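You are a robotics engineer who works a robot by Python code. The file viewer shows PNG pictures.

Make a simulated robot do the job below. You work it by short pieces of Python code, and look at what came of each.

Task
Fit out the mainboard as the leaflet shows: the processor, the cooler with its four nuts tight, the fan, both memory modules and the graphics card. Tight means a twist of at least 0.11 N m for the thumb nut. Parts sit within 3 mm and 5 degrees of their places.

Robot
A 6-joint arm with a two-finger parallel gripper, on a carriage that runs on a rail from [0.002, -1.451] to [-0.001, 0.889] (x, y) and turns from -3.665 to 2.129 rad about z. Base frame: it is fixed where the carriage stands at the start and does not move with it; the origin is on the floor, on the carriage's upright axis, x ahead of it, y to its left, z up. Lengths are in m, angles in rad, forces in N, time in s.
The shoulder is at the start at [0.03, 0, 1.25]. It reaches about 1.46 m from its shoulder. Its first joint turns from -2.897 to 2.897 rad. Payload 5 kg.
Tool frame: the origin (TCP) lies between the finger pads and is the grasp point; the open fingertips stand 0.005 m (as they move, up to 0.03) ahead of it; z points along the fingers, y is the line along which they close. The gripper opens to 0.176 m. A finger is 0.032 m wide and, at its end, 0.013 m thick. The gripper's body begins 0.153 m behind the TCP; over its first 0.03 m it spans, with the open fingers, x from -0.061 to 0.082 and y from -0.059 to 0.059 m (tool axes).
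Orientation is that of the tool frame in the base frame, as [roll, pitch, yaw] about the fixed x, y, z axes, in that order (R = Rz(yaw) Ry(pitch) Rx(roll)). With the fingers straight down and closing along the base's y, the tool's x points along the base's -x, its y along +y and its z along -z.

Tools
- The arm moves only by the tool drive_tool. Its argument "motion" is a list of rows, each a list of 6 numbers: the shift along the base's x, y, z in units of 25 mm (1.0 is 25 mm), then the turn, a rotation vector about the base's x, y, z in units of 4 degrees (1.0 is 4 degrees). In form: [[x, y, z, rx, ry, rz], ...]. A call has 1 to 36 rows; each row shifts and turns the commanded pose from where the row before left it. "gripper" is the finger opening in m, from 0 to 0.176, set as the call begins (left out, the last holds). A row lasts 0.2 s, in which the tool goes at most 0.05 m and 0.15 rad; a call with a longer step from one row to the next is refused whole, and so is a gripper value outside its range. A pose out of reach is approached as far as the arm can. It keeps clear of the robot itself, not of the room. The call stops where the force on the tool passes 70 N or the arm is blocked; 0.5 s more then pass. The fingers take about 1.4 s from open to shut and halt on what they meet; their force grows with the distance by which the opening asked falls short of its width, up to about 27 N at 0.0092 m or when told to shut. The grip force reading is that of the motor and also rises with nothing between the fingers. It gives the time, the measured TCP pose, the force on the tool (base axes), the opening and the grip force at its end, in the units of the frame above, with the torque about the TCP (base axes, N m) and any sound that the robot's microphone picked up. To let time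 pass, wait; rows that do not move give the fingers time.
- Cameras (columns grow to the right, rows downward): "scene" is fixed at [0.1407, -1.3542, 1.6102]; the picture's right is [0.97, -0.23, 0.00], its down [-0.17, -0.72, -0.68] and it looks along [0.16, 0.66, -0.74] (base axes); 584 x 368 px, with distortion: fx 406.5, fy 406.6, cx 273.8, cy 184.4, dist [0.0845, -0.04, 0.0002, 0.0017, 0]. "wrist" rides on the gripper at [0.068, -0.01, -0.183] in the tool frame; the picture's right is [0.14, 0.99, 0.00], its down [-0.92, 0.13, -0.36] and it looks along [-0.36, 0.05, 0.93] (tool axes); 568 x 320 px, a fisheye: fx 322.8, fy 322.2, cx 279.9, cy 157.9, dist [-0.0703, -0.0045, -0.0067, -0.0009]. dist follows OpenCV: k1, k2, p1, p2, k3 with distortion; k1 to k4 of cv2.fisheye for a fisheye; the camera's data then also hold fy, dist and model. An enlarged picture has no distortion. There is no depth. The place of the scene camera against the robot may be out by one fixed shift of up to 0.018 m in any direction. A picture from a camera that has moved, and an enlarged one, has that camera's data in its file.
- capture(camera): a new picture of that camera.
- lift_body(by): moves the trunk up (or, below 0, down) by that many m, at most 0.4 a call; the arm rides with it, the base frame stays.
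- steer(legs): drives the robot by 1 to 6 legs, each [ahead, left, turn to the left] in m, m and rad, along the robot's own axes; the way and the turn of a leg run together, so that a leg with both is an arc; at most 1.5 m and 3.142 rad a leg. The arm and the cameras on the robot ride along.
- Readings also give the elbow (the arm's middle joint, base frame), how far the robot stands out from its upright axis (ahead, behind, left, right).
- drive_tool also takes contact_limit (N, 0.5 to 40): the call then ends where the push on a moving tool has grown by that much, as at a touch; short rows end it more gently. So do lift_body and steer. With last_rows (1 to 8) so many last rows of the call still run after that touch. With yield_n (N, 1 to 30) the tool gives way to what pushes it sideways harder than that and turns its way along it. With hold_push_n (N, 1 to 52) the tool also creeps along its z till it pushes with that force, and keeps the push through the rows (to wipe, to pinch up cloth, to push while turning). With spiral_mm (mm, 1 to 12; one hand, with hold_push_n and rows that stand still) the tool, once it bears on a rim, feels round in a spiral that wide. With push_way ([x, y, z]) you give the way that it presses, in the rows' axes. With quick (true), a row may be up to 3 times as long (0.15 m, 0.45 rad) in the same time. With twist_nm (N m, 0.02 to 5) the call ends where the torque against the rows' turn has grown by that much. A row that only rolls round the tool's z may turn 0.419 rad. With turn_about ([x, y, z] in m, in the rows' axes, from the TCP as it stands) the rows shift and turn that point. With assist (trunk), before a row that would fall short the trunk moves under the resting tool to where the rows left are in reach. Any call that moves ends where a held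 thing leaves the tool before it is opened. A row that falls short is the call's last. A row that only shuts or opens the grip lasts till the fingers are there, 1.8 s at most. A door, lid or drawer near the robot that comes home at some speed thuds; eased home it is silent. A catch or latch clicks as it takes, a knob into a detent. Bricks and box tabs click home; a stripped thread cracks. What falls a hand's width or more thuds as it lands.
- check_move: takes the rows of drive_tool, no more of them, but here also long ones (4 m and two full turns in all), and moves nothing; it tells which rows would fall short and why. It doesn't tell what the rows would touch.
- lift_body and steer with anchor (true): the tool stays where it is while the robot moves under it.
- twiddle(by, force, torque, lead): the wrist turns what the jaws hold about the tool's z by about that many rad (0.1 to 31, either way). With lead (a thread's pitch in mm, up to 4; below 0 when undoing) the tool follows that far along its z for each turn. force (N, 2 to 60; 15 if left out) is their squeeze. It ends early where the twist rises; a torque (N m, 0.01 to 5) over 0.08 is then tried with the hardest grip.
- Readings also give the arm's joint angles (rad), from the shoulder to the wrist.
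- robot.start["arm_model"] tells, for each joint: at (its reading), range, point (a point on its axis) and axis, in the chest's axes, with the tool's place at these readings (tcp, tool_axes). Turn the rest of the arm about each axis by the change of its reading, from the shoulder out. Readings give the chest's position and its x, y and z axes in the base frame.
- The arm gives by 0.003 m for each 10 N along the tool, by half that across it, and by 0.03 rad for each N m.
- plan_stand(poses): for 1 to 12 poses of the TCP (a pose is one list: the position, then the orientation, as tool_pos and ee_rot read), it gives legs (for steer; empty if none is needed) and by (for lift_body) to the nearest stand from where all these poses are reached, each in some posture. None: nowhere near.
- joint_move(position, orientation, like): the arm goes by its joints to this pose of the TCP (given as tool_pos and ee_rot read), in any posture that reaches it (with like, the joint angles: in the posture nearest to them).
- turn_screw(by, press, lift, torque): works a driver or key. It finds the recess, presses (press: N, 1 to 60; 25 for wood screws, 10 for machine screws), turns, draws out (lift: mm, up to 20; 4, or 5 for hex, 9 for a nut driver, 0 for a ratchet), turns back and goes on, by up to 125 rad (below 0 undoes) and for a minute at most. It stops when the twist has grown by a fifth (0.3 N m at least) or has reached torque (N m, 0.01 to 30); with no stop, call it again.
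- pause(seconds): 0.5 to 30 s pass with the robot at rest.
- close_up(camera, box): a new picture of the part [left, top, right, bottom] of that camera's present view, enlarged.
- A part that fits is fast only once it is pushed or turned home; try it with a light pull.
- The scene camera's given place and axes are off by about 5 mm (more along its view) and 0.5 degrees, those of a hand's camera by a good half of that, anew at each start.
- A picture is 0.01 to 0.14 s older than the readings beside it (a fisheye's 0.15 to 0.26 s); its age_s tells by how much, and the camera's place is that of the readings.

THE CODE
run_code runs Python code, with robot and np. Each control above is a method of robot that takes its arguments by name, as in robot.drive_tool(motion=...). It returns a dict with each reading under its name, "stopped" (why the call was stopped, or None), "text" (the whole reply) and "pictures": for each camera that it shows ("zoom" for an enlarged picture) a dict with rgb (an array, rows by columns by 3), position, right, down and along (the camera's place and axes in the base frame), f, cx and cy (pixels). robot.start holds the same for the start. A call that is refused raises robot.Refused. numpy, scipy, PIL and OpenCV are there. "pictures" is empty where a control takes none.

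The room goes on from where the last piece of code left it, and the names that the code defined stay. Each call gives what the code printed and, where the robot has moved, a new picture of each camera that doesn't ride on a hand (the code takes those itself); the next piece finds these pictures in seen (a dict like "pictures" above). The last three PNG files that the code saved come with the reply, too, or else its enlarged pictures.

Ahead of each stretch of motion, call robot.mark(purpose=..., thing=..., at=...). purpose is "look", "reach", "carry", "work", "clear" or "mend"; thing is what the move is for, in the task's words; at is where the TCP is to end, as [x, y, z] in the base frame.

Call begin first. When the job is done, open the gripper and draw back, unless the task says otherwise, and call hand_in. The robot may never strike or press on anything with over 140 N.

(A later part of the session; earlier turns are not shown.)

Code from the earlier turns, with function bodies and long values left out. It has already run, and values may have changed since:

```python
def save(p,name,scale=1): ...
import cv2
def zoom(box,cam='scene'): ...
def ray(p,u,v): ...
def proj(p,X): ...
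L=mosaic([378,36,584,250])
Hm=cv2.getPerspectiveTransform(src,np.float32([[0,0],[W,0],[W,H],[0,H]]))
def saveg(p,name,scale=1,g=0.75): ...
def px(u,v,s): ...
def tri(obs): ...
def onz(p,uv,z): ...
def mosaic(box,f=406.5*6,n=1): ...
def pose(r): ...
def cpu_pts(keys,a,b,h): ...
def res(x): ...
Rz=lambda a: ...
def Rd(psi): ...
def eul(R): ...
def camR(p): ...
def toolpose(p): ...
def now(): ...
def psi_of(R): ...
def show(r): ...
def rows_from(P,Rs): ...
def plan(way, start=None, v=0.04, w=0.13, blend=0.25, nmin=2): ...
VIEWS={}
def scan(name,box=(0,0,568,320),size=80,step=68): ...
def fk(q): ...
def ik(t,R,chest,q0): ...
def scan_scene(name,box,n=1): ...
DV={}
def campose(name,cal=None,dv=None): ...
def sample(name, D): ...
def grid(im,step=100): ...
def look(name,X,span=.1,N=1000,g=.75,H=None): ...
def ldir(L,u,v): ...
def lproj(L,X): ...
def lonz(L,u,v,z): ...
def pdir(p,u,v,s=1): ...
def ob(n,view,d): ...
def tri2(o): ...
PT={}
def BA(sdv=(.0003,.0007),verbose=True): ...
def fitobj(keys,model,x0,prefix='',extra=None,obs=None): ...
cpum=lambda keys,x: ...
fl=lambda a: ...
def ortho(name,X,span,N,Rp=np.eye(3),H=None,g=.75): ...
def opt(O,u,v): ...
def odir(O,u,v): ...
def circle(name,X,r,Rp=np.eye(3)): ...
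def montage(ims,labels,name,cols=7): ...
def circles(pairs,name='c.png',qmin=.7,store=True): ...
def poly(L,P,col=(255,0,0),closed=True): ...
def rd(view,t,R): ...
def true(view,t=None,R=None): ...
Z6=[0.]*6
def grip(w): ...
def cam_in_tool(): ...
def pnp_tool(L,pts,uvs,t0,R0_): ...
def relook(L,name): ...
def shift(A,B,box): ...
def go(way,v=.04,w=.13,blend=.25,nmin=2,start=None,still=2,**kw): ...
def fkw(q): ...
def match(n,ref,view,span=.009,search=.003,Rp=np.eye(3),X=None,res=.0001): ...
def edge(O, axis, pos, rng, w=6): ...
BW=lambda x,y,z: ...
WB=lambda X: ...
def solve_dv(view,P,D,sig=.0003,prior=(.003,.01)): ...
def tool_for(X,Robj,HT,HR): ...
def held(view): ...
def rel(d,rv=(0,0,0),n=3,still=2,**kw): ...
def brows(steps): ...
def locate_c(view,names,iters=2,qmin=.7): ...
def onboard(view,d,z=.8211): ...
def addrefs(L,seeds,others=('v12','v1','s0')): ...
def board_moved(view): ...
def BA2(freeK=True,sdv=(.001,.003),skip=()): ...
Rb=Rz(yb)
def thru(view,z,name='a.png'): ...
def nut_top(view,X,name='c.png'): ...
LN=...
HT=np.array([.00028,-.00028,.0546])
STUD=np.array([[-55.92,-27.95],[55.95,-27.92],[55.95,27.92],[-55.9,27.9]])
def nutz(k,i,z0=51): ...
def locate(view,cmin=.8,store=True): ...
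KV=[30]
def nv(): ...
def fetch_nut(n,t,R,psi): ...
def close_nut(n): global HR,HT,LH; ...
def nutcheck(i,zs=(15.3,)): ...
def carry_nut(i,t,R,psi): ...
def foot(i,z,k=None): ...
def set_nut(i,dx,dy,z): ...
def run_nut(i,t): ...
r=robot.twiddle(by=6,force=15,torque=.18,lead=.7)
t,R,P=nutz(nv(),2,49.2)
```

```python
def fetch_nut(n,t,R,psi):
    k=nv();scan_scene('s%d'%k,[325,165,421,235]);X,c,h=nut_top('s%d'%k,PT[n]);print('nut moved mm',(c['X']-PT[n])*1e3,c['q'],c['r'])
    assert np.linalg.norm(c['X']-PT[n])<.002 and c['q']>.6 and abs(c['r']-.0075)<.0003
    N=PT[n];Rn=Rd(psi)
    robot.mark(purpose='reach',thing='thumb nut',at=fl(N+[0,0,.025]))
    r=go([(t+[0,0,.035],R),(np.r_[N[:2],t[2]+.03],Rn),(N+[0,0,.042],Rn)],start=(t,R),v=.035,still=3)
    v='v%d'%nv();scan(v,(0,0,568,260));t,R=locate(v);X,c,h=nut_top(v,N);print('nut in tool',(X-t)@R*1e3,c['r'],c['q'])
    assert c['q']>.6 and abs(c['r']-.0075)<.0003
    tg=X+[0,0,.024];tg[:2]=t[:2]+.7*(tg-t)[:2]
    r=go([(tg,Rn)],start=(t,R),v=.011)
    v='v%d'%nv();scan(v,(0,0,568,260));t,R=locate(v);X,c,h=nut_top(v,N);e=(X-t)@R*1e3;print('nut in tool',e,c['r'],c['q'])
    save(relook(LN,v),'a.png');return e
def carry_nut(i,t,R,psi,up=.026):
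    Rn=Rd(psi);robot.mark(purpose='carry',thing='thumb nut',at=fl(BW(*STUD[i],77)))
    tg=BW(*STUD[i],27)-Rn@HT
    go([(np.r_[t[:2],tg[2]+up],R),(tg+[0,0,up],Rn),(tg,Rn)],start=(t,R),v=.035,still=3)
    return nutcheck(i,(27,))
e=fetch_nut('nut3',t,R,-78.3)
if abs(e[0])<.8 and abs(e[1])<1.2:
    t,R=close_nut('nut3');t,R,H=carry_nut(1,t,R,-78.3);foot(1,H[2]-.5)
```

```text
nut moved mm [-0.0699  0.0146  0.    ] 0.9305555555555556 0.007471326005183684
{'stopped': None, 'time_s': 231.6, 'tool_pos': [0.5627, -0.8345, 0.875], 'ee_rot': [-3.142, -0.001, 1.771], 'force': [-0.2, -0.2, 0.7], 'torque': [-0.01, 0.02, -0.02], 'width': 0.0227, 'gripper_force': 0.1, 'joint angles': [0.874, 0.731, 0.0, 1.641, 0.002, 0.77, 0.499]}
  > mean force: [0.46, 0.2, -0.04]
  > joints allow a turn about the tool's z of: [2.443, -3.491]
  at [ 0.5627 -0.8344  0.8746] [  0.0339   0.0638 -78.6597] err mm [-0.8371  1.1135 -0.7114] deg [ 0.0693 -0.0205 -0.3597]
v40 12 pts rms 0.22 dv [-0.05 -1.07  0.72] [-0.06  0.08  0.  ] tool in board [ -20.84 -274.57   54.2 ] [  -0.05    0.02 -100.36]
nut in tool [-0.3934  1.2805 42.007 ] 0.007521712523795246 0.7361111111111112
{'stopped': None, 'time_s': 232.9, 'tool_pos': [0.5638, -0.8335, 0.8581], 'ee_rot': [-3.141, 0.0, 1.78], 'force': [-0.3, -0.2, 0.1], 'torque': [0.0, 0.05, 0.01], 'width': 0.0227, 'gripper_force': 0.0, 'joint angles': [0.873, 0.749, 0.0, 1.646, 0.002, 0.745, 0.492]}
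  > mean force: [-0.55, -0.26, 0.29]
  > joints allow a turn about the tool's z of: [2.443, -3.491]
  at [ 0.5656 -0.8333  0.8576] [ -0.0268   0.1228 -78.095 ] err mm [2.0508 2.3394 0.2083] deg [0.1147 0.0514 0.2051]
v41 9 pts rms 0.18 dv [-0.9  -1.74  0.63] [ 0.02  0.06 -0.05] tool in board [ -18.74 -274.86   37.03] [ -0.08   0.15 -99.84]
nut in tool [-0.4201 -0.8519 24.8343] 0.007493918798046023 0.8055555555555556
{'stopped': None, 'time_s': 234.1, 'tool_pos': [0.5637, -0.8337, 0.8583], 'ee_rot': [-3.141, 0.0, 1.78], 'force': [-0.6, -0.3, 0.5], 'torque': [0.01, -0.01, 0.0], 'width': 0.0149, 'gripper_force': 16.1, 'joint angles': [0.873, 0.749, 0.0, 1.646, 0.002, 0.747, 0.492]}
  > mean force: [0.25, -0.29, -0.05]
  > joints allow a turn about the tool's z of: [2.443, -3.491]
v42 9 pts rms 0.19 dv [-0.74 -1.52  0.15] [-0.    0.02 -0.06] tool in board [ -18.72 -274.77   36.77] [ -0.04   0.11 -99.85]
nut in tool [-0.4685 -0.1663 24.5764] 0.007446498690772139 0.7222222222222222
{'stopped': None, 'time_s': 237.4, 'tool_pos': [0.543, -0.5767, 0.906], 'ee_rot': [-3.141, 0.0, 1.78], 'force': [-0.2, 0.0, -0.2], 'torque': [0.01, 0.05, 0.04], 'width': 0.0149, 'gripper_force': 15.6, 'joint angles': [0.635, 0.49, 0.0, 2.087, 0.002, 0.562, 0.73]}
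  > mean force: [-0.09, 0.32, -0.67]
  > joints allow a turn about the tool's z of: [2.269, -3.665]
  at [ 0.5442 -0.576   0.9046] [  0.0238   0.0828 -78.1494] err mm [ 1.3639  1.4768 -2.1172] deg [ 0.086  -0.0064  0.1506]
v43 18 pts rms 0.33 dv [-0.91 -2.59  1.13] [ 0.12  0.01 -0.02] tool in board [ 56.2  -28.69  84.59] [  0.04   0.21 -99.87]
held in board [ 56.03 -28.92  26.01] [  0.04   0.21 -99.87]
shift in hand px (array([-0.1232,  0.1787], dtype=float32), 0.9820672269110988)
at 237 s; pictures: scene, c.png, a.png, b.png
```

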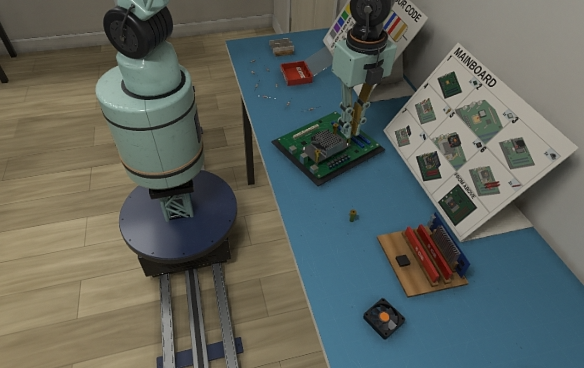

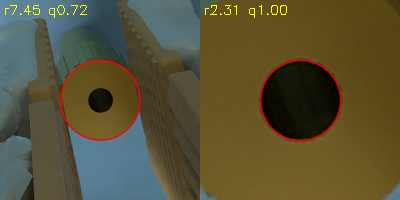

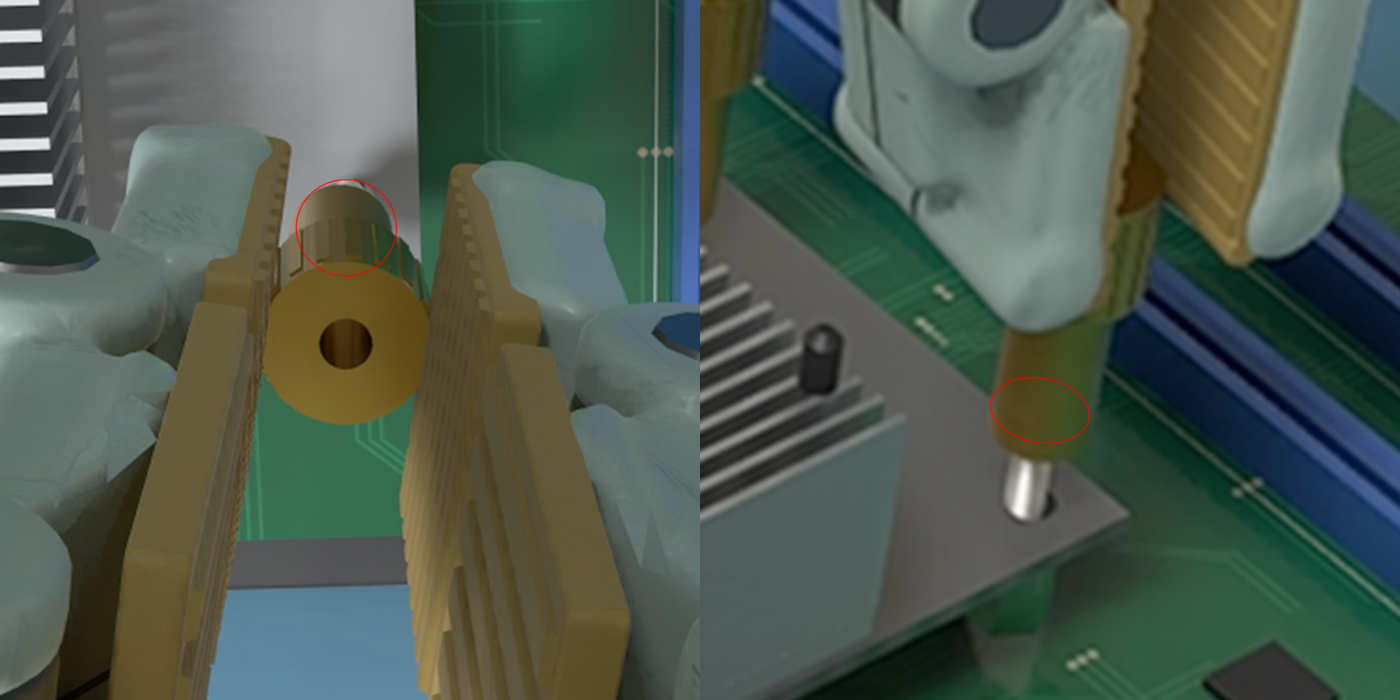

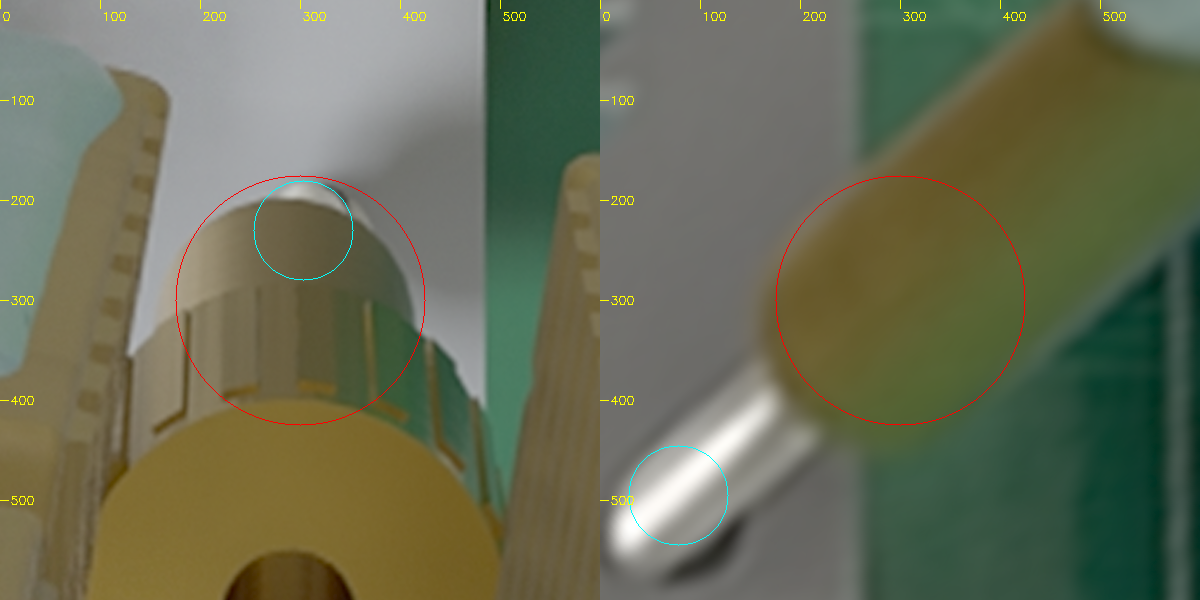

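```python
def run_nut(i,t):
    robot.mark(purpose='work',thing='thumb nut',at=fl(BW(*STUD[i],74.5)))
    d=np.r_[STUD[i],77.5]-WB(t);print('off',d)
    if np.linalg.norm(d[:2])>.7 or abs(d[2])>.9:
        r=robot.drive_tool(motion=[Z6]+brows([d])+[Z6],gripper=.021);show(r)
    r=robot.twiddle(by=31,force=15,torque=.18,lead=.7);show(r)
    if r['stopped'] is None and r['fingers rolled']<27:
        r=robot.twiddle(by=float(30-r['fingers rolled']),force=15,torque=.18,lead=.7);show(r)
    robot.pause(seconds=.5);return nutz(nv(),i,49.2)
t,R,H=set_nut(1,.25,.7,25.7)
if H[2]<19.5: t,R,P=run_nut(1,t)
```

```text
{'stopped': "stopped in row 9: the force on the tool changed by as much as was asked; the commanded pose now lies on the row's line, as far along as the tool got", 'time_s': 239.7, 'tool_pos': [0.5419, -0.5764, 0.8977], 'ee_rot': [-3.141, 0.0, 1.78], 'force': [0.9, 0.0, 0.2], 'torque': [0.02, -0.02, 0.03], 'width': 0.014, 'gripper_force': 14.6, 'joint angles': [0.634, 0.499, 0.0, 2.094, 0.002, 0.548, 0.73]}
  > joints allow a turn about the tool's z of: [2.269, -3.665]
  > stopped in row 9: the force on the tool changed by as much as was asked; the commanded pose now lies on the row's line, as far along as the tool got
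[0.16, 0.11, -0.11]
v44 16 pts rms 0.23 dv [-0.49 -1.46 -0.63] [ 0.02  0.02 -0.06] tool in board [ 56.13 -27.5   77.26] [  0.     0.08 -99.82]
held in board [ 55.9  -27.85  18.69] [  0.     0.08 -99.82]
shift in hand px (array([-0.6135, -2.9271], dtype=float32), 0.9922082981222208)
off [-0.1789 -0.4173  0.2373]
{'stopped': None, 'time_s': 297.7, 'tool_pos': [0.5418, -0.5762, 0.8941], 'ee_rot': [3.134, 0.005, -0.155], 'force': [0.4, -0.4, 0.0], 'torque': [-0.01, 0.01, 0.01], 'width': 0.0219, 'gripper_force': 0.1, 'joint angles': [0.63, 0.506, 0.0, 2.096, -0.017, 0.538, 2.686]}
  > mean force: [-0.02, -0.04, 0.18]
  > fingers rolled: 23.911
  > strokes: 9
{'stopped': 'the twist at the wrist rose to the torque asked for', 'time_s': 319.2, 'tool_pos': [0.5417, -0.5759, 0.894], 'ee_rot': [-3.131, 0.008, 2.018], 'force': [-0.8, 1.0, 0.0], 'torque': [0.01, 0.0, -0.01], 'width': 0.0219, 'gripper_force': 0.1, 'joint angles': [0.627, 0.506, 0.0, 2.096, -0.026, 0.538, 0.522]}
  > mean force: [-0.34, -0.13, -0.06]
  > fingers rolled: 1.955
  > strokes: 4
  > stopped: the twist at the wrist rose to the torque asked for
v45 8 pts rms 0.25 dv [ 0.17 -1.65 -0.42] [-0.02 -0.03  0.11] tool in board [ 56.37 -27.64  72.34] [ -0.66  -0.38 -86.18]
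nut top if on axis [ 55.88 -27.93  49.03]  by size [ 55.85 -27.73  49.63] q 0.875 1.0
at 320 s; pictures: scene, c.png, a.png
```

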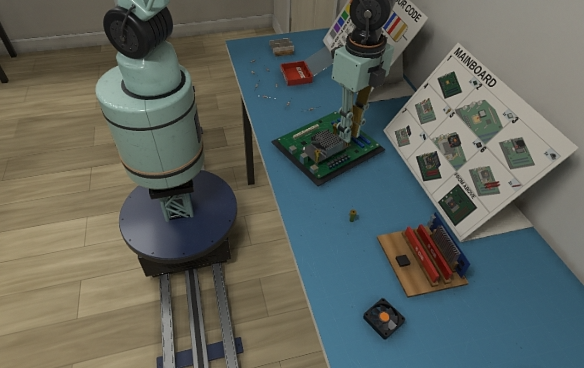

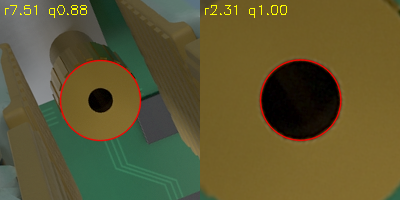

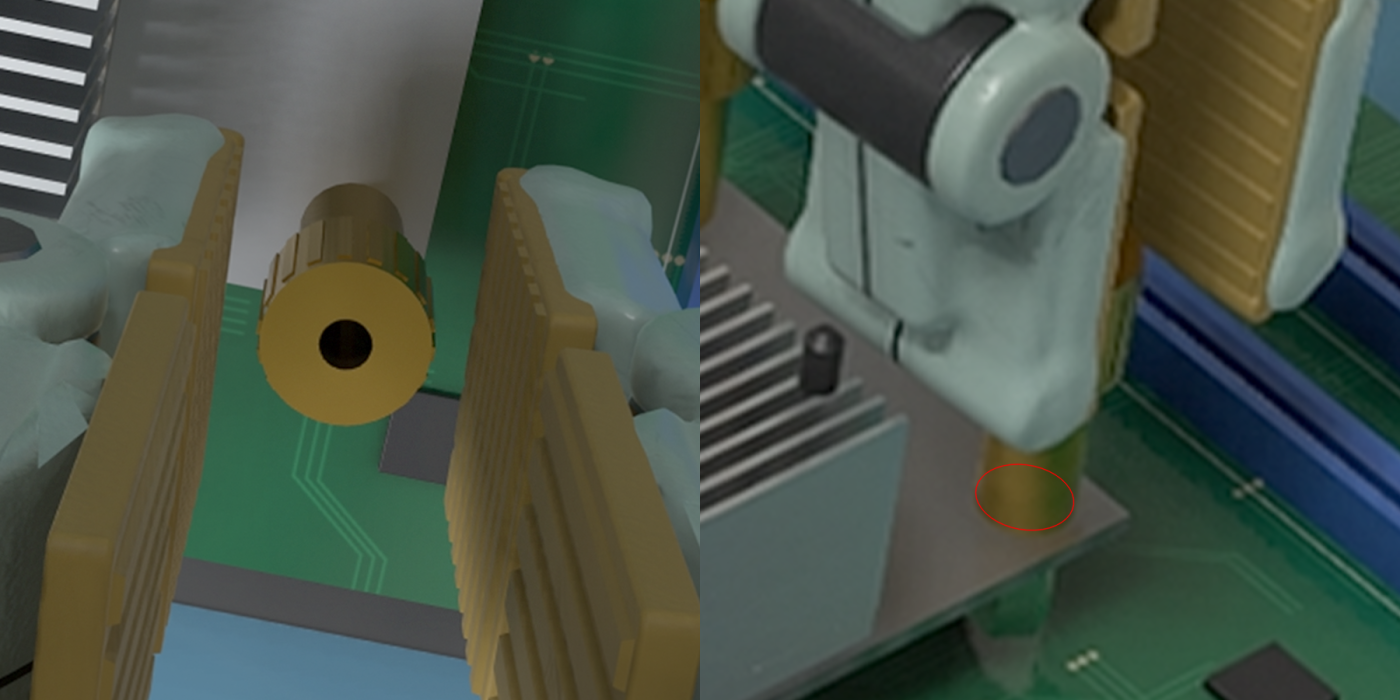

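```python
e=fetch_nut('nut2',t,R,-64.5)
if abs(e[0])<.9 and abs(e[1])<1.3:
    t,R=close_nut('nut2');t,R,H=carry_nut(3,t,R,-64.5,up=.042);foot(3,H[2]-.5)
```

```text
nut moved mm [-0.0972 -0.0442  0.    ] 0.8055555555555556 0.007471679635519986
{'stopped': None, 'time_s': 322.8, 'tool_pos': [0.4713, -0.8072, 0.876], 'ee_rot': [-3.139, 0.0, 2.02], 'force': [-0.8, 0.9, 0.8], 'torque': [-0.02, -0.01, 0.0], 'width': 0.0219, 'gripper_force': 0.1, 'joint angles': [0.941, 0.644, 0.0, 1.836, -0.007, 0.661, 0.188]}
  > mean force: [0.18, -0.18, -0.4]
  > joints allow a turn about the tool's z of: [2.793, -3.142]
  at [ 0.4742 -0.8078  0.8767] [ -0.2103   0.0073 -64.4521] err mm [1.6832 1.3694 1.3286] deg [-0.084   0.193   0.0479]
v47 21 pts rms 0.24 dv [-0.77 -0.76  0.34] [-0.05  0.09  0.13] tool in board [ -93.76 -216.58   55.85] [ -0.31  -0.   -86.02]
nut in tool [-0.2925 -0.3845 43.6739] 0.0074988057424698945 0.7916666666666666
{'stopped': None, 'time_s': 324.1, 'tool_pos': [0.4725, -0.807, 0.8551], 'ee_rot': [3.137, 0.006, 2.011], 'force': [-0.4, 0.3, 0.3], 'torque': [-0.03, -0.03, 0.01], 'width': 0.0219, 'gripper_force': 0.0, 'joint angles': [0.944, 0.665, 0.0, 1.85, 0.003, 0.62, 0.187]}
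  > mean force: [-0.14, -0.07, -0.09]
  > joints allow a turn about the tool's z of: [2.793, -3.142]
  at [ 0.4726 -0.8091  0.8565] [  0.0302  -0.3005 -64.8354] err mm [-0.5906 -0.0845 -0.863 ] deg [-0.2587 -0.1559 -0.3353]
v48 15 pts rms 0.25 dv [ 0.66 -0.17 -0.26] [ 0.05 -0.04  0.01] tool in board [ -94.21 -217.07   35.06] [  0.08  -0.27 -86.52]
nut in tool [ 0.3364 -0.2512 22.8777] 0.007496034291195141 0.8611111111111112
{'stopped': None, 'time_s': 325.3, 'tool_pos': [0.4725, -0.8069, 0.8551], 'ee_rot': [3.132, 0.0, 2.01], 'force': [0.4, -0.4, -0.3], 'torque': [0.01, 0.01, 0.01], 'width': 0.0149, 'gripper_force': 15.2, 'joint angles': [0.948, 0.667, 0.0, 1.845, 0.016, 0.628, 0.173]}
  > mean force: [0.06, 0.07, 0.41]
  > joints allow a turn about the tool's z of: [2.793, -3.142]
v49 16 pts rms 0.26 dv [ 1.02 -0.44  0.99] [-0.02  0.01  0.01] tool in board [ -94.39 -217.03   35.1 ] [  0.44   0.1  -86.55]
nut in tool [ 0.1932 -0.1733 22.9225] 0.007453321380921386 0.8055555555555556
{'stopped': None, 'time_s': 328.6, 'tool_pos': [0.4166, -0.5642, 0.9047], 'ee_rot': [-3.141, 0.006, 2.017], 'force': [1.2, -0.1, 0.0], 'torque': [0.0, -0.02, -0.01], 'width': 0.0149, 'gripper_force': 14.8, 'joint angles': [0.756, 0.391, 0.0, 2.309, -0.005, 0.436, 0.374]}
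  > mean force: [0.22, -0.45, -1.18]
  > joints allow a turn about the tool's z of: [2.618, -3.316]
  at [ 0.4189 -0.565   0.9045] [ -0.1029  -0.2374 -64.4583] err mm [ 0.3953  2.5452 -0.6052] deg [-0.2586 -0.0094  0.0415]
v50 19 pts rms 0.25 dv [-0.31 -2.63  0.69] [ 0.04 -0.07  0.05] tool in board [-55.67  27.61  84.01] [ -0.02  -0.24 -86.11]
held in board [-55.86  27.56  27.08] [ -0.02  -0.24 -86.11]
shift in hand px (array([-0.0539,  0.0758], dtype=float32), 0.9891284405287114)
at 329 s; pictures: scene, c.png, a.png, b.png
```

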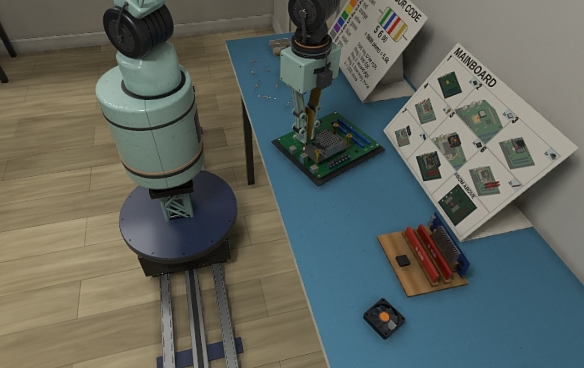

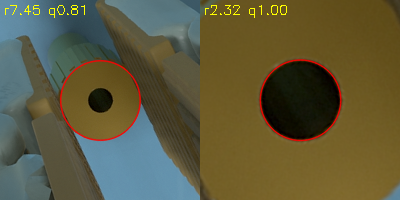

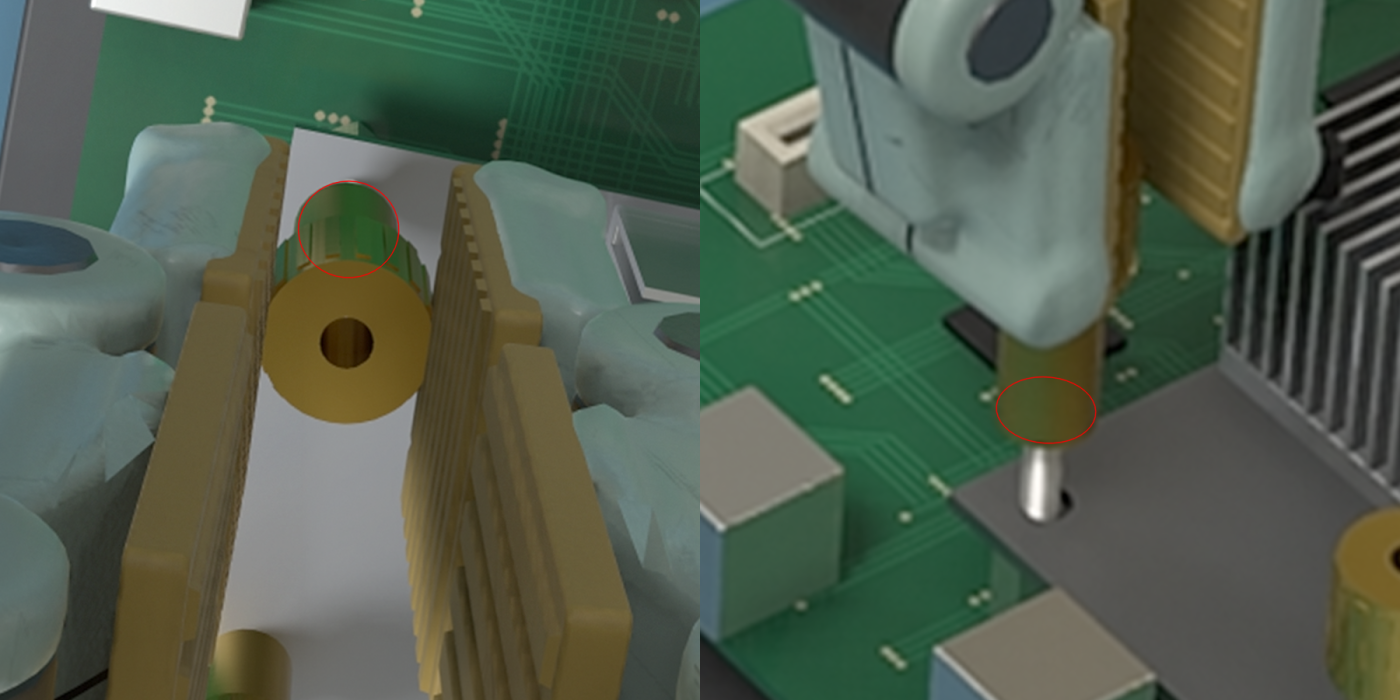

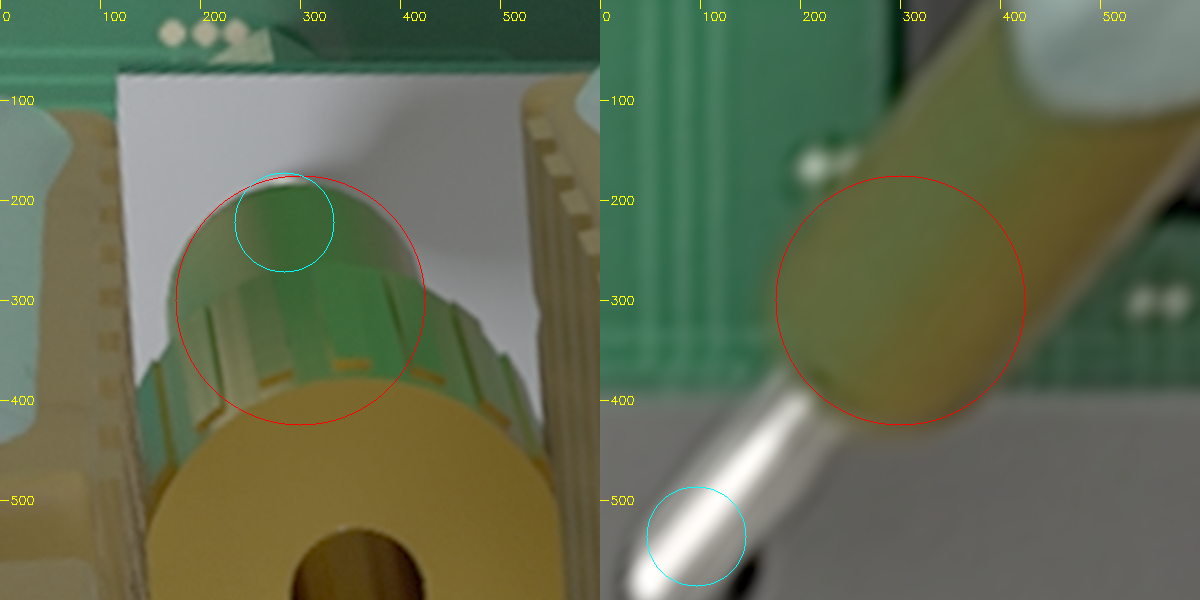

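```python
t,R,H=set_nut(3,.15,.25,26.8)
if H[2]<19.5: t,R,P=run_nut(3,t-[0,0,.0004])
```

```text
{'stopped': "stopped in row 10: the force on the tool changed by as much as was asked; the commanded pose now lies on the row's line, as far along as the tool got", 'time_s': 331.1, 'tool_pos': [0.4168, -0.5652, 0.8966], 'ee_rot': [-3.141, 0.006, 2.017], 'force': [0.7, -0.2, 0.1], 'torque': [-0.01, -0.03, 0.01], 'width': 0.0149, 'gripper_force': 15.5, 'joint angles': [0.756, 0.405, 0.0, 2.316, -0.005, 0.417, 0.374]}
  > joints allow a turn about the tool's z of: [2.618, -3.316]
  > stopped in row 10: the force on the tool changed by as much as was asked; the commanded pose now lies on the row's line, as far along as the tool got
[0.52, -0.1, 0.02]
v51 19 pts rms 0.29 dv [-0.11 -2.76 -0.57] [ 0.01  0.   -0.04] tool in board [-55.72  27.88  75.52] [ -0.04  -0.2  -86.1 ]
held in board [-55.93  27.86  18.59] [ -0.04  -0.2  -86.1 ]
shift in hand px (array([-0.5401, -1.9648], dtype=float32), 0.9975674590862074)
off [-0.1782  0.0211  2.3841]
{'stopped': None, 'time_s': 332.8, 'tool_pos': [0.417, -0.5662, 0.8988], 'ee_rot': [-3.141, 0.006, 2.017], 'force': [0.5, -0.6, -0.3], 'torque': [-0.03, -0.03, -0.01], 'width': 0.0209, 'gripper_force': 0.1, 'joint angles': [0.757, 0.4, 0.0, 2.316, -0.005, 0.422, 0.374]}
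  > joints allow a turn about the tool's z of: [2.618, -3.316]
{'stopped': None, 'time_s': 391.1, 'tool_pos': [0.4182, -0.5649, 0.8953], 'ee_rot': [3.135, -0.012, -0.263], 'force': [0.6, -0.3, -0.3], 'torque': [-0.01, 0.0, -0.01], 'width': 0.023, 'gripper_force': 0.0, 'joint angles': [0.757, 0.403, 0.0, 2.323, -0.002, 0.401, 2.651]}
  > mean force: [-0.3, 0.09, 0.02]
  > fingers rolled: 24.26
  > strokes: 9
{'stopped': 'the twist at the wrist rose to the torque asked for', 'time_s': 406.7, 'tool_pos': [0.4176, -0.5654, 0.8948], 'ee_rot': [3.136, -0.001, 1.651], 'force': [0.3, 0.0, 0.7], 'torque': [-0.02, -0.01, -0.01], 'width': 0.022, 'gripper_force': 0.0, 'joint angles': [0.759, 0.407, 0.0, 2.318, 0.009, 0.414, 0.724]}
  > mean force: [-0.38, 0.46, 0.29]
  > fingers rolled: 2.199
  > strokes: 3
  > stopped: the twist at the wrist rose to the torque asked for
v52 19 pts rms 0.24 dv [-1.06 -1.04  0.62] [-0.07  0.01 -0.06] tool in board [-55.67  28.33  73.8 ] [   0.23   -0.05 -107.09]
nut top if on axis [-55.89  27.9   48.83]  by size [-55.83  28.23  49.83] q 0.8611111111111112 1.0
at 407 s; pictures: scene, c.png, a.png
```

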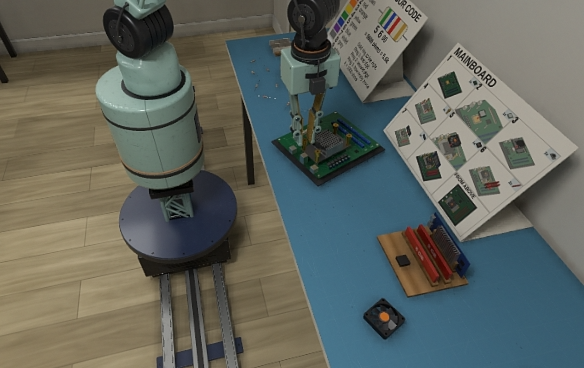

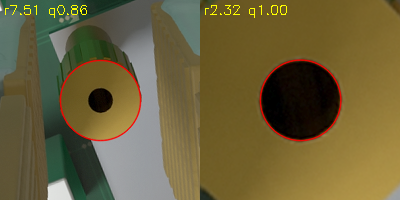

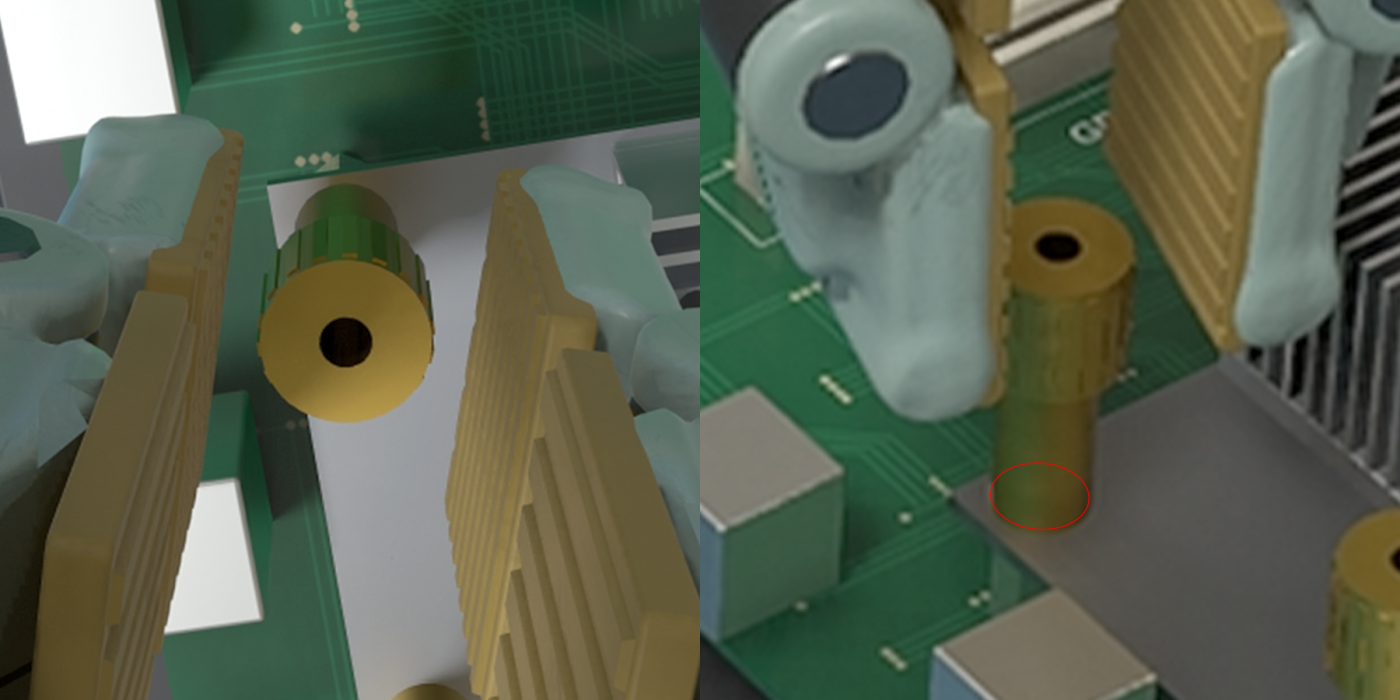

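```python
scan_scene('s53',[345,195,490,350])
PT['fh3']=PT['fh0']+PT['fh2']-PT['fh1']
o=circles([('fh%d'%i,'s53') for i in range(4)],store=False)
FH=np.array([o['fh%d'%i,'s53']['X'] for i in range(4)]);print((FH-[PT['fh%d'%i] for i in range(4)])*1e3)
FC=FH.mean(0);ax=FH[0]+FH[1]-FH[2]-FH[3];yawF=np.degrees(np.arctan2(ax[1],ax[0]));print(FC,yawF)
Of=ortho('s53',FC,.07,600,Rz(yawF),g=.5)
Lr2=cv2.warpPerspective(L['rgb'],np.array([[6.0,0,-1510*6.+300],[0,5.4,-1320*5.4+300],[0,0,1]])@Hm,(600,600),flags=cv2.INTER_CUBIC)
Lv=look('v11',[.74,-.86,.85],.16,600,g=.55)
montage([Of['rgb'],(255*(Lr2/255.)**.5).astype(np.uint8),Lv['rgb']],['fan','leaflet',''],'a.png')
ims=[];lab=[]
for v in('v50','v43','v24','v37'):
    O=ortho(v,BW(0,0,50.3),.07,700,Rb,g=.55);ims.append(grid(O['rgb']));lab.append(v)
montage(ims,lab,'b.png',2)
```

```text
[[ 0.0097 -0.0442  0.    ]
 [ 0.1029  0.0148  0.    ]
 [ 0.0692 -0.0004  0.    ]
 [ 0.0334 -0.0468  0.    ]]
[ 0.4427 -1.0637  0.8143] 25.19529491967086
at 407 s; pictures: c.png, a.png, b.png
```

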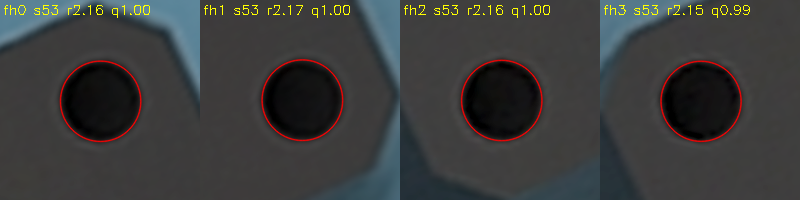

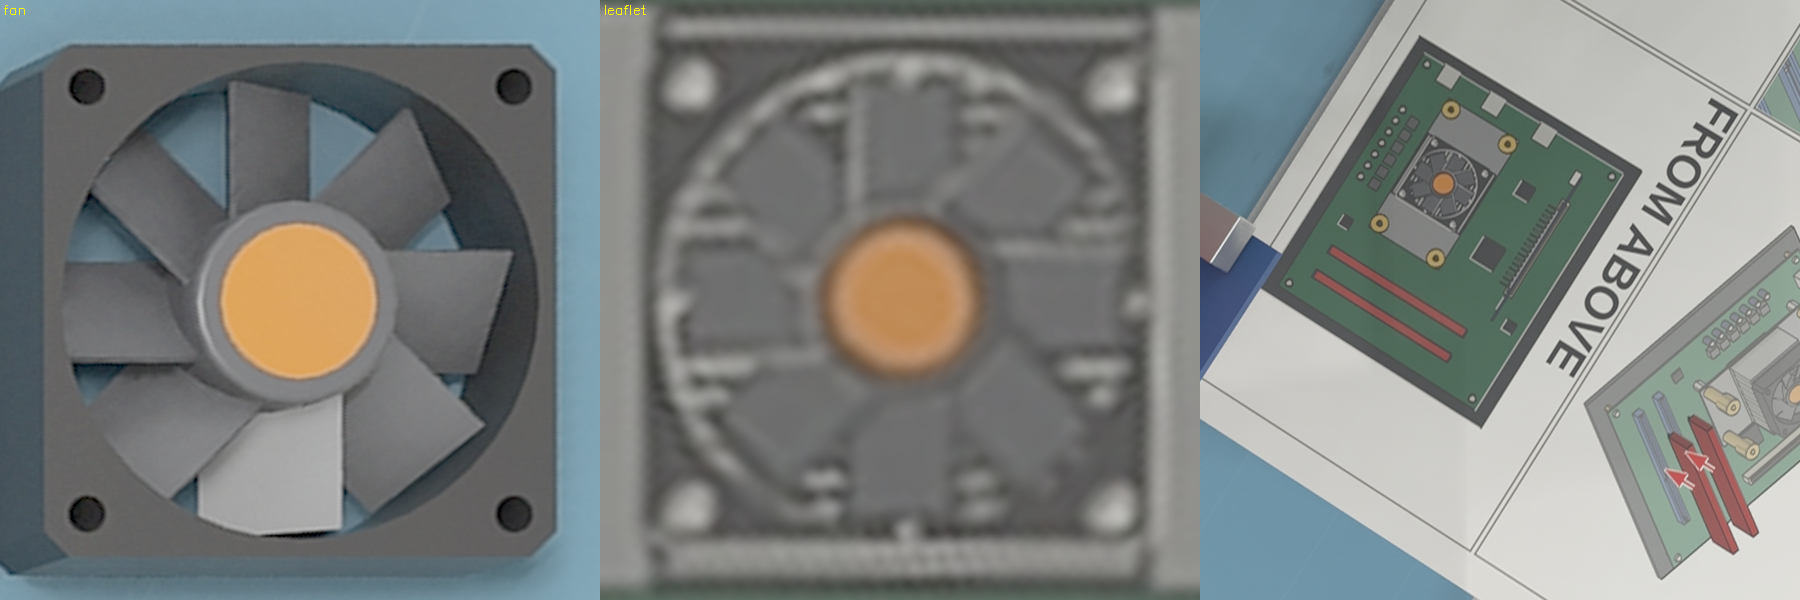

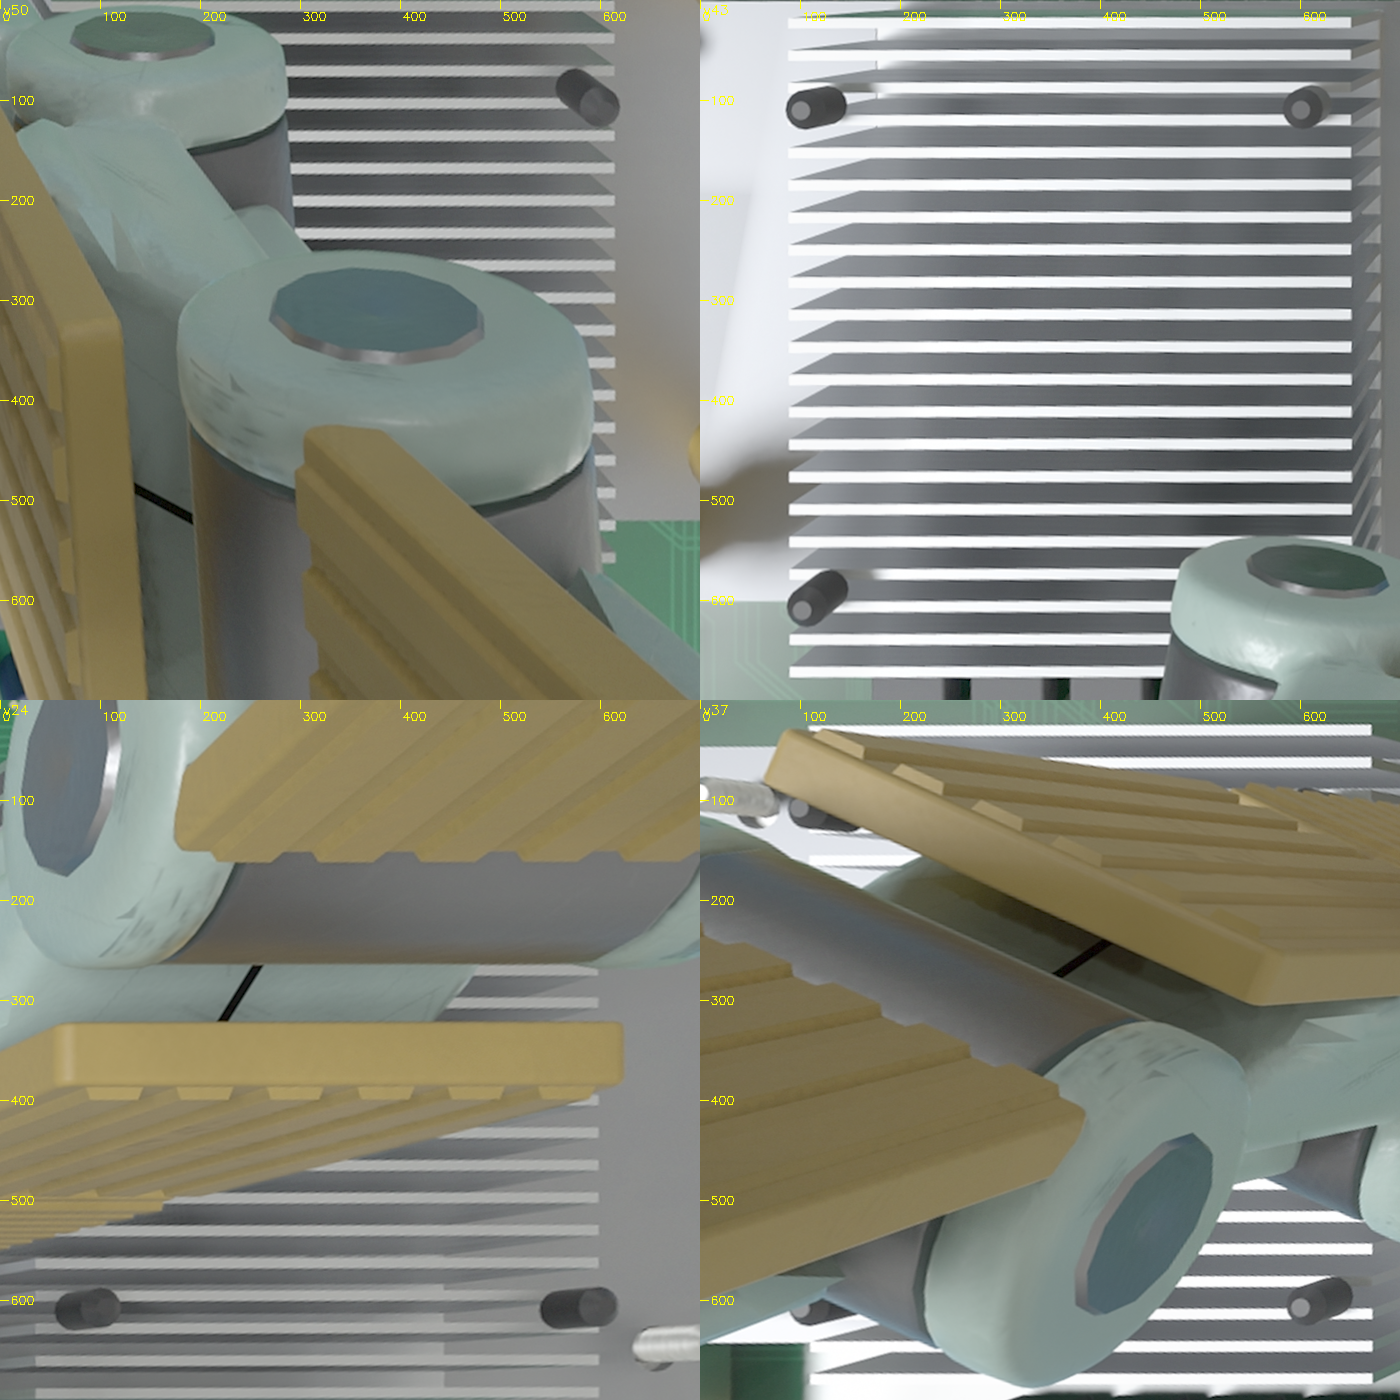

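```python
t,R=true('v52')
robot.mark(purpose='clear',thing='thumb nut',at=fl(t+[0,0,.022]))
r=robot.drive_tool(motion=brows([(0,0,8),(0,-2,14)]));show(r)
t=t+Rb@[0,-.002,.022]
robot.mark(purpose='reach',thing='fan',at=fl(FC+[0,0,.0185]))
Rn=Rd(yawF-90)
r=go([(t+[0,-.02,.02],R),(FC+[0,0,.11],Rn),(FC+[0,0,.05],Rn)],start=(t,R),gripper=.076,still=3)
scan('v54',(150,0,568,260))
for i in range(4): PT['fh%d'%i]=FH[i]
DV['v54']=np.array([0,-.001,0,0,0,0.])
c=circle('v54',PT['hub'],.009);print(c['q'],c['r'],(c['X']-PT['hub'])*1e3);DV['v54'][:3]-=c['X']-PT['hub']
t,R=locate_c('v54',['fh0','fh1','fh2','fh3','hub'])
save(look('v54',FC,.14,900),'a.png')
if c['q']>.8 and np.linalg.norm((t-FC)[:2])<.004:
    r=go([(FC+[0,0,.0188],Rn)],start=(t,R),v=.014,still=1)
    r=robot.drive_tool(motion=[Z6]*4,gripper=.048);show(r)
    scan('v55',(180,40,400,220));DV['v55']=DV['v54'].copy();LF=look('v55',FC,.1,1000);save(LF,'a.png')
```

```text
{'stopped': None, 'time_s': 408.1, 'tool_pos': [0.4187, -0.5681, 0.9171], 'ee_rot': [3.136, 0.003, 1.654], 'force': [0.6, 1.1, -0.6], 'torque': [0.0, 0.0, -0.02], 'width': 0.022, 'gripper_force': 0.0, 'joint angles': [0.761, 0.372, 0.0, 2.299, 0.009, 0.463, 0.724]}
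  > joints allow a turn about the tool's z of: [2.269, -3.665]
{'stopped': None, 'time_s': 411.9, 'tool_pos': [0.4401, -1.0621, 0.8637], 'ee_rot': [3.137, 0.002, 2.009], 'force': [0.1, 0.1, 1.0], 'torque': [-0.02, 0.04, 0.0], 'width': 0.0764, 'gripper_force': 0.2, 'joint angles': [1.131, 0.909, 0.0, 1.262, 0.007, 0.969, 0.0]}
  > mean force: [0.01, -0.24, -0.35]
  > joints allow a turn about the tool's z of: [2.967, -2.967]
  at [ 0.4413 -1.0637  0.8638] [  0.3806  -0.1461 -64.9809] err mm [-1.3681  0.0054 -0.4679] deg [ 0.0292 -0.4066 -0.1757]
1.0 0.008990830821039101 [ 0.1012 -1.3711  0.    ]
v54 5 rms 0.25 dv [-0.    0.26 -0.4 ] [ 0.   -0.01  0.11] [ 0.4413 -1.0635  0.8634] [  0.392   -0.1471 -64.8686]
{'stopped': None, 'time_s': 413.2, 'tool_pos': [0.4431, -1.0611, 0.8326], 'ee_rot': [-3.135, 0.002, 2.01], 'force': [-0.5, 0.1, 0.0], 'torque': [-0.01, 0.01, 0.01], 'width': 0.0764, 'gripper_force': 0.0, 'joint angles': [1.124, 0.935, 0.0, 1.274, -0.009, 0.932, 0.016]}
  > joints allow a turn about the tool's z of: [2.967, -2.967]
  at [ 0.4437 -1.0618  0.8331] [ -0.4519  -0.1048 -64.9516] err mm [0.9927 1.9171 0.0365] deg [-0.2868  0.3646 -0.1473]
{'stopped': None, 'time_s': 414.5, 'tool_pos': [0.4432, -1.0612, 0.8326], 'ee_rot': [-3.135, 0.002, 2.01], 'force': [-0.2, 0.0, 0.7], 'torque': [-0.02, -0.02, -0.01], 'width': 0.0601, 'gripper_force': 26.5, 'joint angles': [1.124, 0.934, 0.0, 1.274, -0.007, 0.93, 0.016]}
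  > mean force: [-0.17, 0.33, 0.45]
  > joints allow a turn about the tool's z of: [2.967, -2.967]
at 415 s; pictures: scene, c.png, a.png
```

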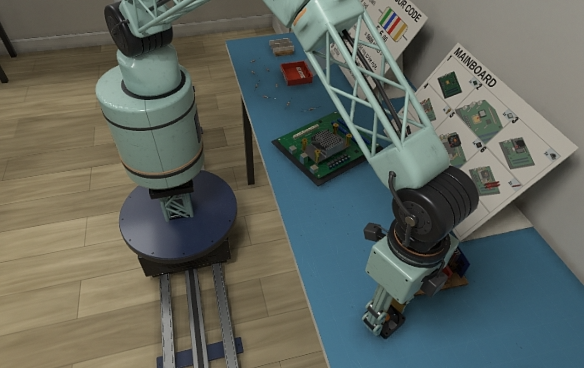

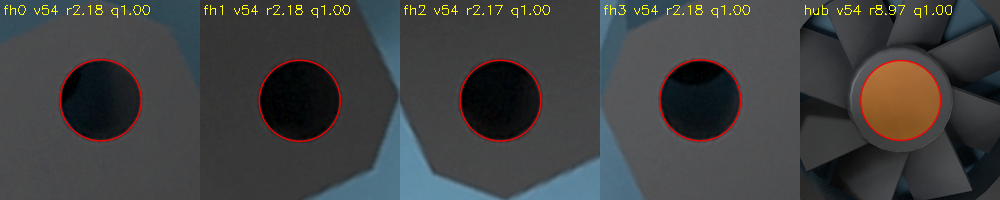

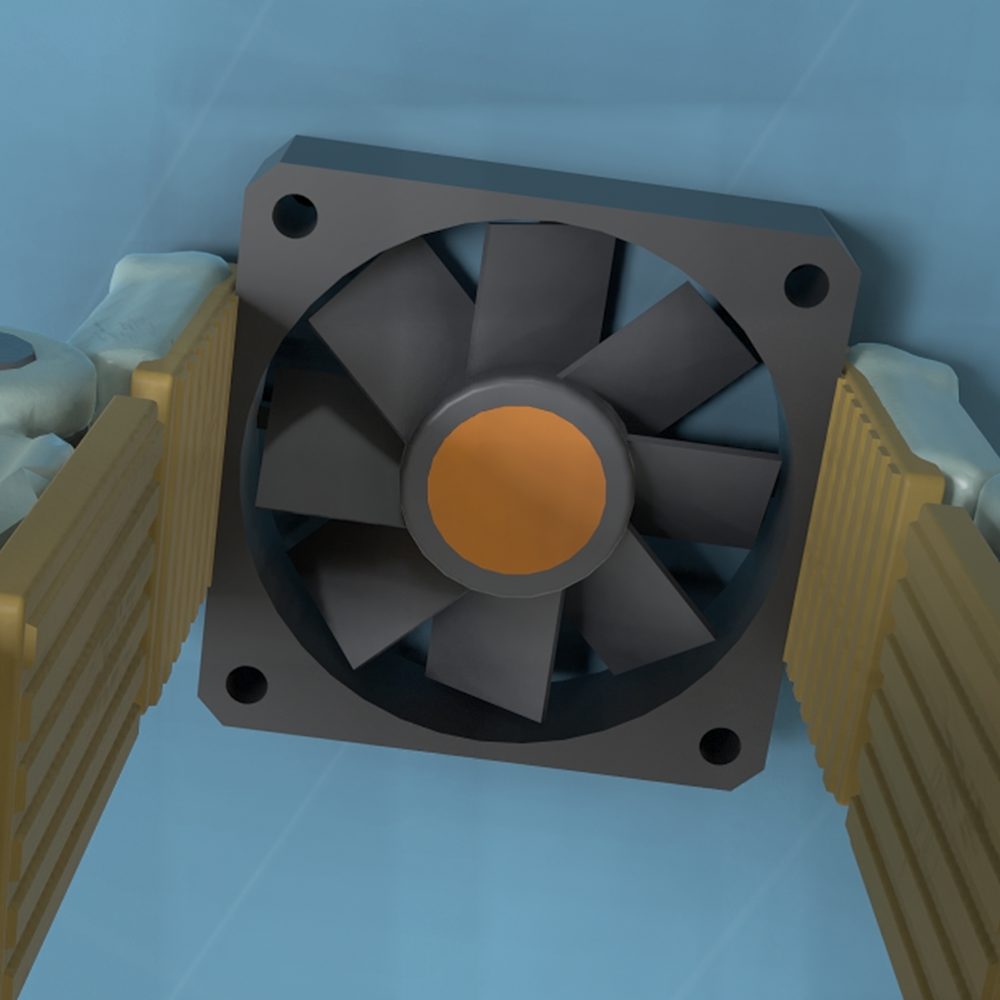

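```python
FP=np.array([[-1,1,0],[1,1,0],[1,-1,0],[-1,-1,0]])*.02494
def hold_circles(L,pts,uvs,rad,t0,R0_):
    HT,HR=pnp_tool(L,pts,uvs,t0,R0_);t,R=true(L['name']);uv2=[]
    for p in pts:
        c=circle(L['name'],t+R@(HT+HR@p),rad,R@HR);uv2.append(lproj(L,c['X']))
    return pnp_tool(L,pts,uv2,t0,R0_)
HT,HR=hold_circles(LF,FP,[(295,216),(807,286),(720,746),(246,685)],.00216,[0,0,.018],Rd(-90).T)
t=np.array([.4434,-1.0614,.8326]);R=VIEWS['v55']['tool'][1]
RF=Rb@Rz(.15);tg,Rn=tool_for(BW(0,-.75,70),RF,HT,HR)
robot.mark(purpose='carry',thing='fan',at=fl(tg-[0,0,.011]))
r=go([(np.r_[t[:2],tg[2]+.03],R),(tg+[0,0,.035],Rn),(tg,Rn)],start=(t,R),still=3)
def fancheck():
    k=nv();v='v%d'%k;scan(v,(40,0,530,260));scan_scene('s%d'%k,[275,105,376,185]);t,R=locate(v);held(v)
    Lx=relook(LF,v);print('shift in hand',shift(LF,Lx,(410,380,630,600)))
    Ls=look('s%d'%k,BW(0,0,50),.11,1000)
    montage([cv2.resize(a['rgb'],(800,800),interpolation=cv2.INTER_AREA) for a in(Lx,Ls)],['',''],'a.png');return t,R
KV[0]=55;t,R=fancheck()
```

```text
in tool mm [-0.7838 -0.1861 19.5178] deg [-0.0587  0.2139 -0.0553] rms 0.10510077180365585
in tool mm [-0.8158 -0.2307 19.6855] deg [-0.3126  0.1518 -0.1186] rms 0.03171646395347184
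{'stopped': None, 'time_s': 418.8, 'tool_pos': [0.4786, -0.574, 0.9117], 'ee_rot': [-3.14, -0.004, 1.951], 'force': [0.1, -0.4, 0.2], 'torque': [-0.02, -0.02, -0.02], 'width': 0.0601, 'gripper_force': 27.2, 'joint angles': [0.696, 0.431, 0.0, 2.194, 0.002, 0.52, 0.496]}
  > mean force: [0.1, -0.18, -0.93]
  > joints allow a turn about the tool's z of: [2.443, -3.491]
  at [ 0.4801 -0.574   0.9123] [ -0.051    0.1494 -68.1016] err mm [-0.6349 -1.554   1.4859] deg [ 0.3772 -0.1307  0.1657]
v56 16 pts rms 0.28 dv [-0.87 -1.7  -0.  ] [ 0.03  0.   -0.12] tool in board [-2.26 -2.35 91.16] [ -0.04   0.18 -89.92]
held in board [-2.51 -3.1  71.48] [ 0.33 -0.27  0.2 ]
shift in hand (array([-0.1126,  2.5861], dtype=float32), 0.5101273431760569)
at 419 s; pictures: scene, a.png
```

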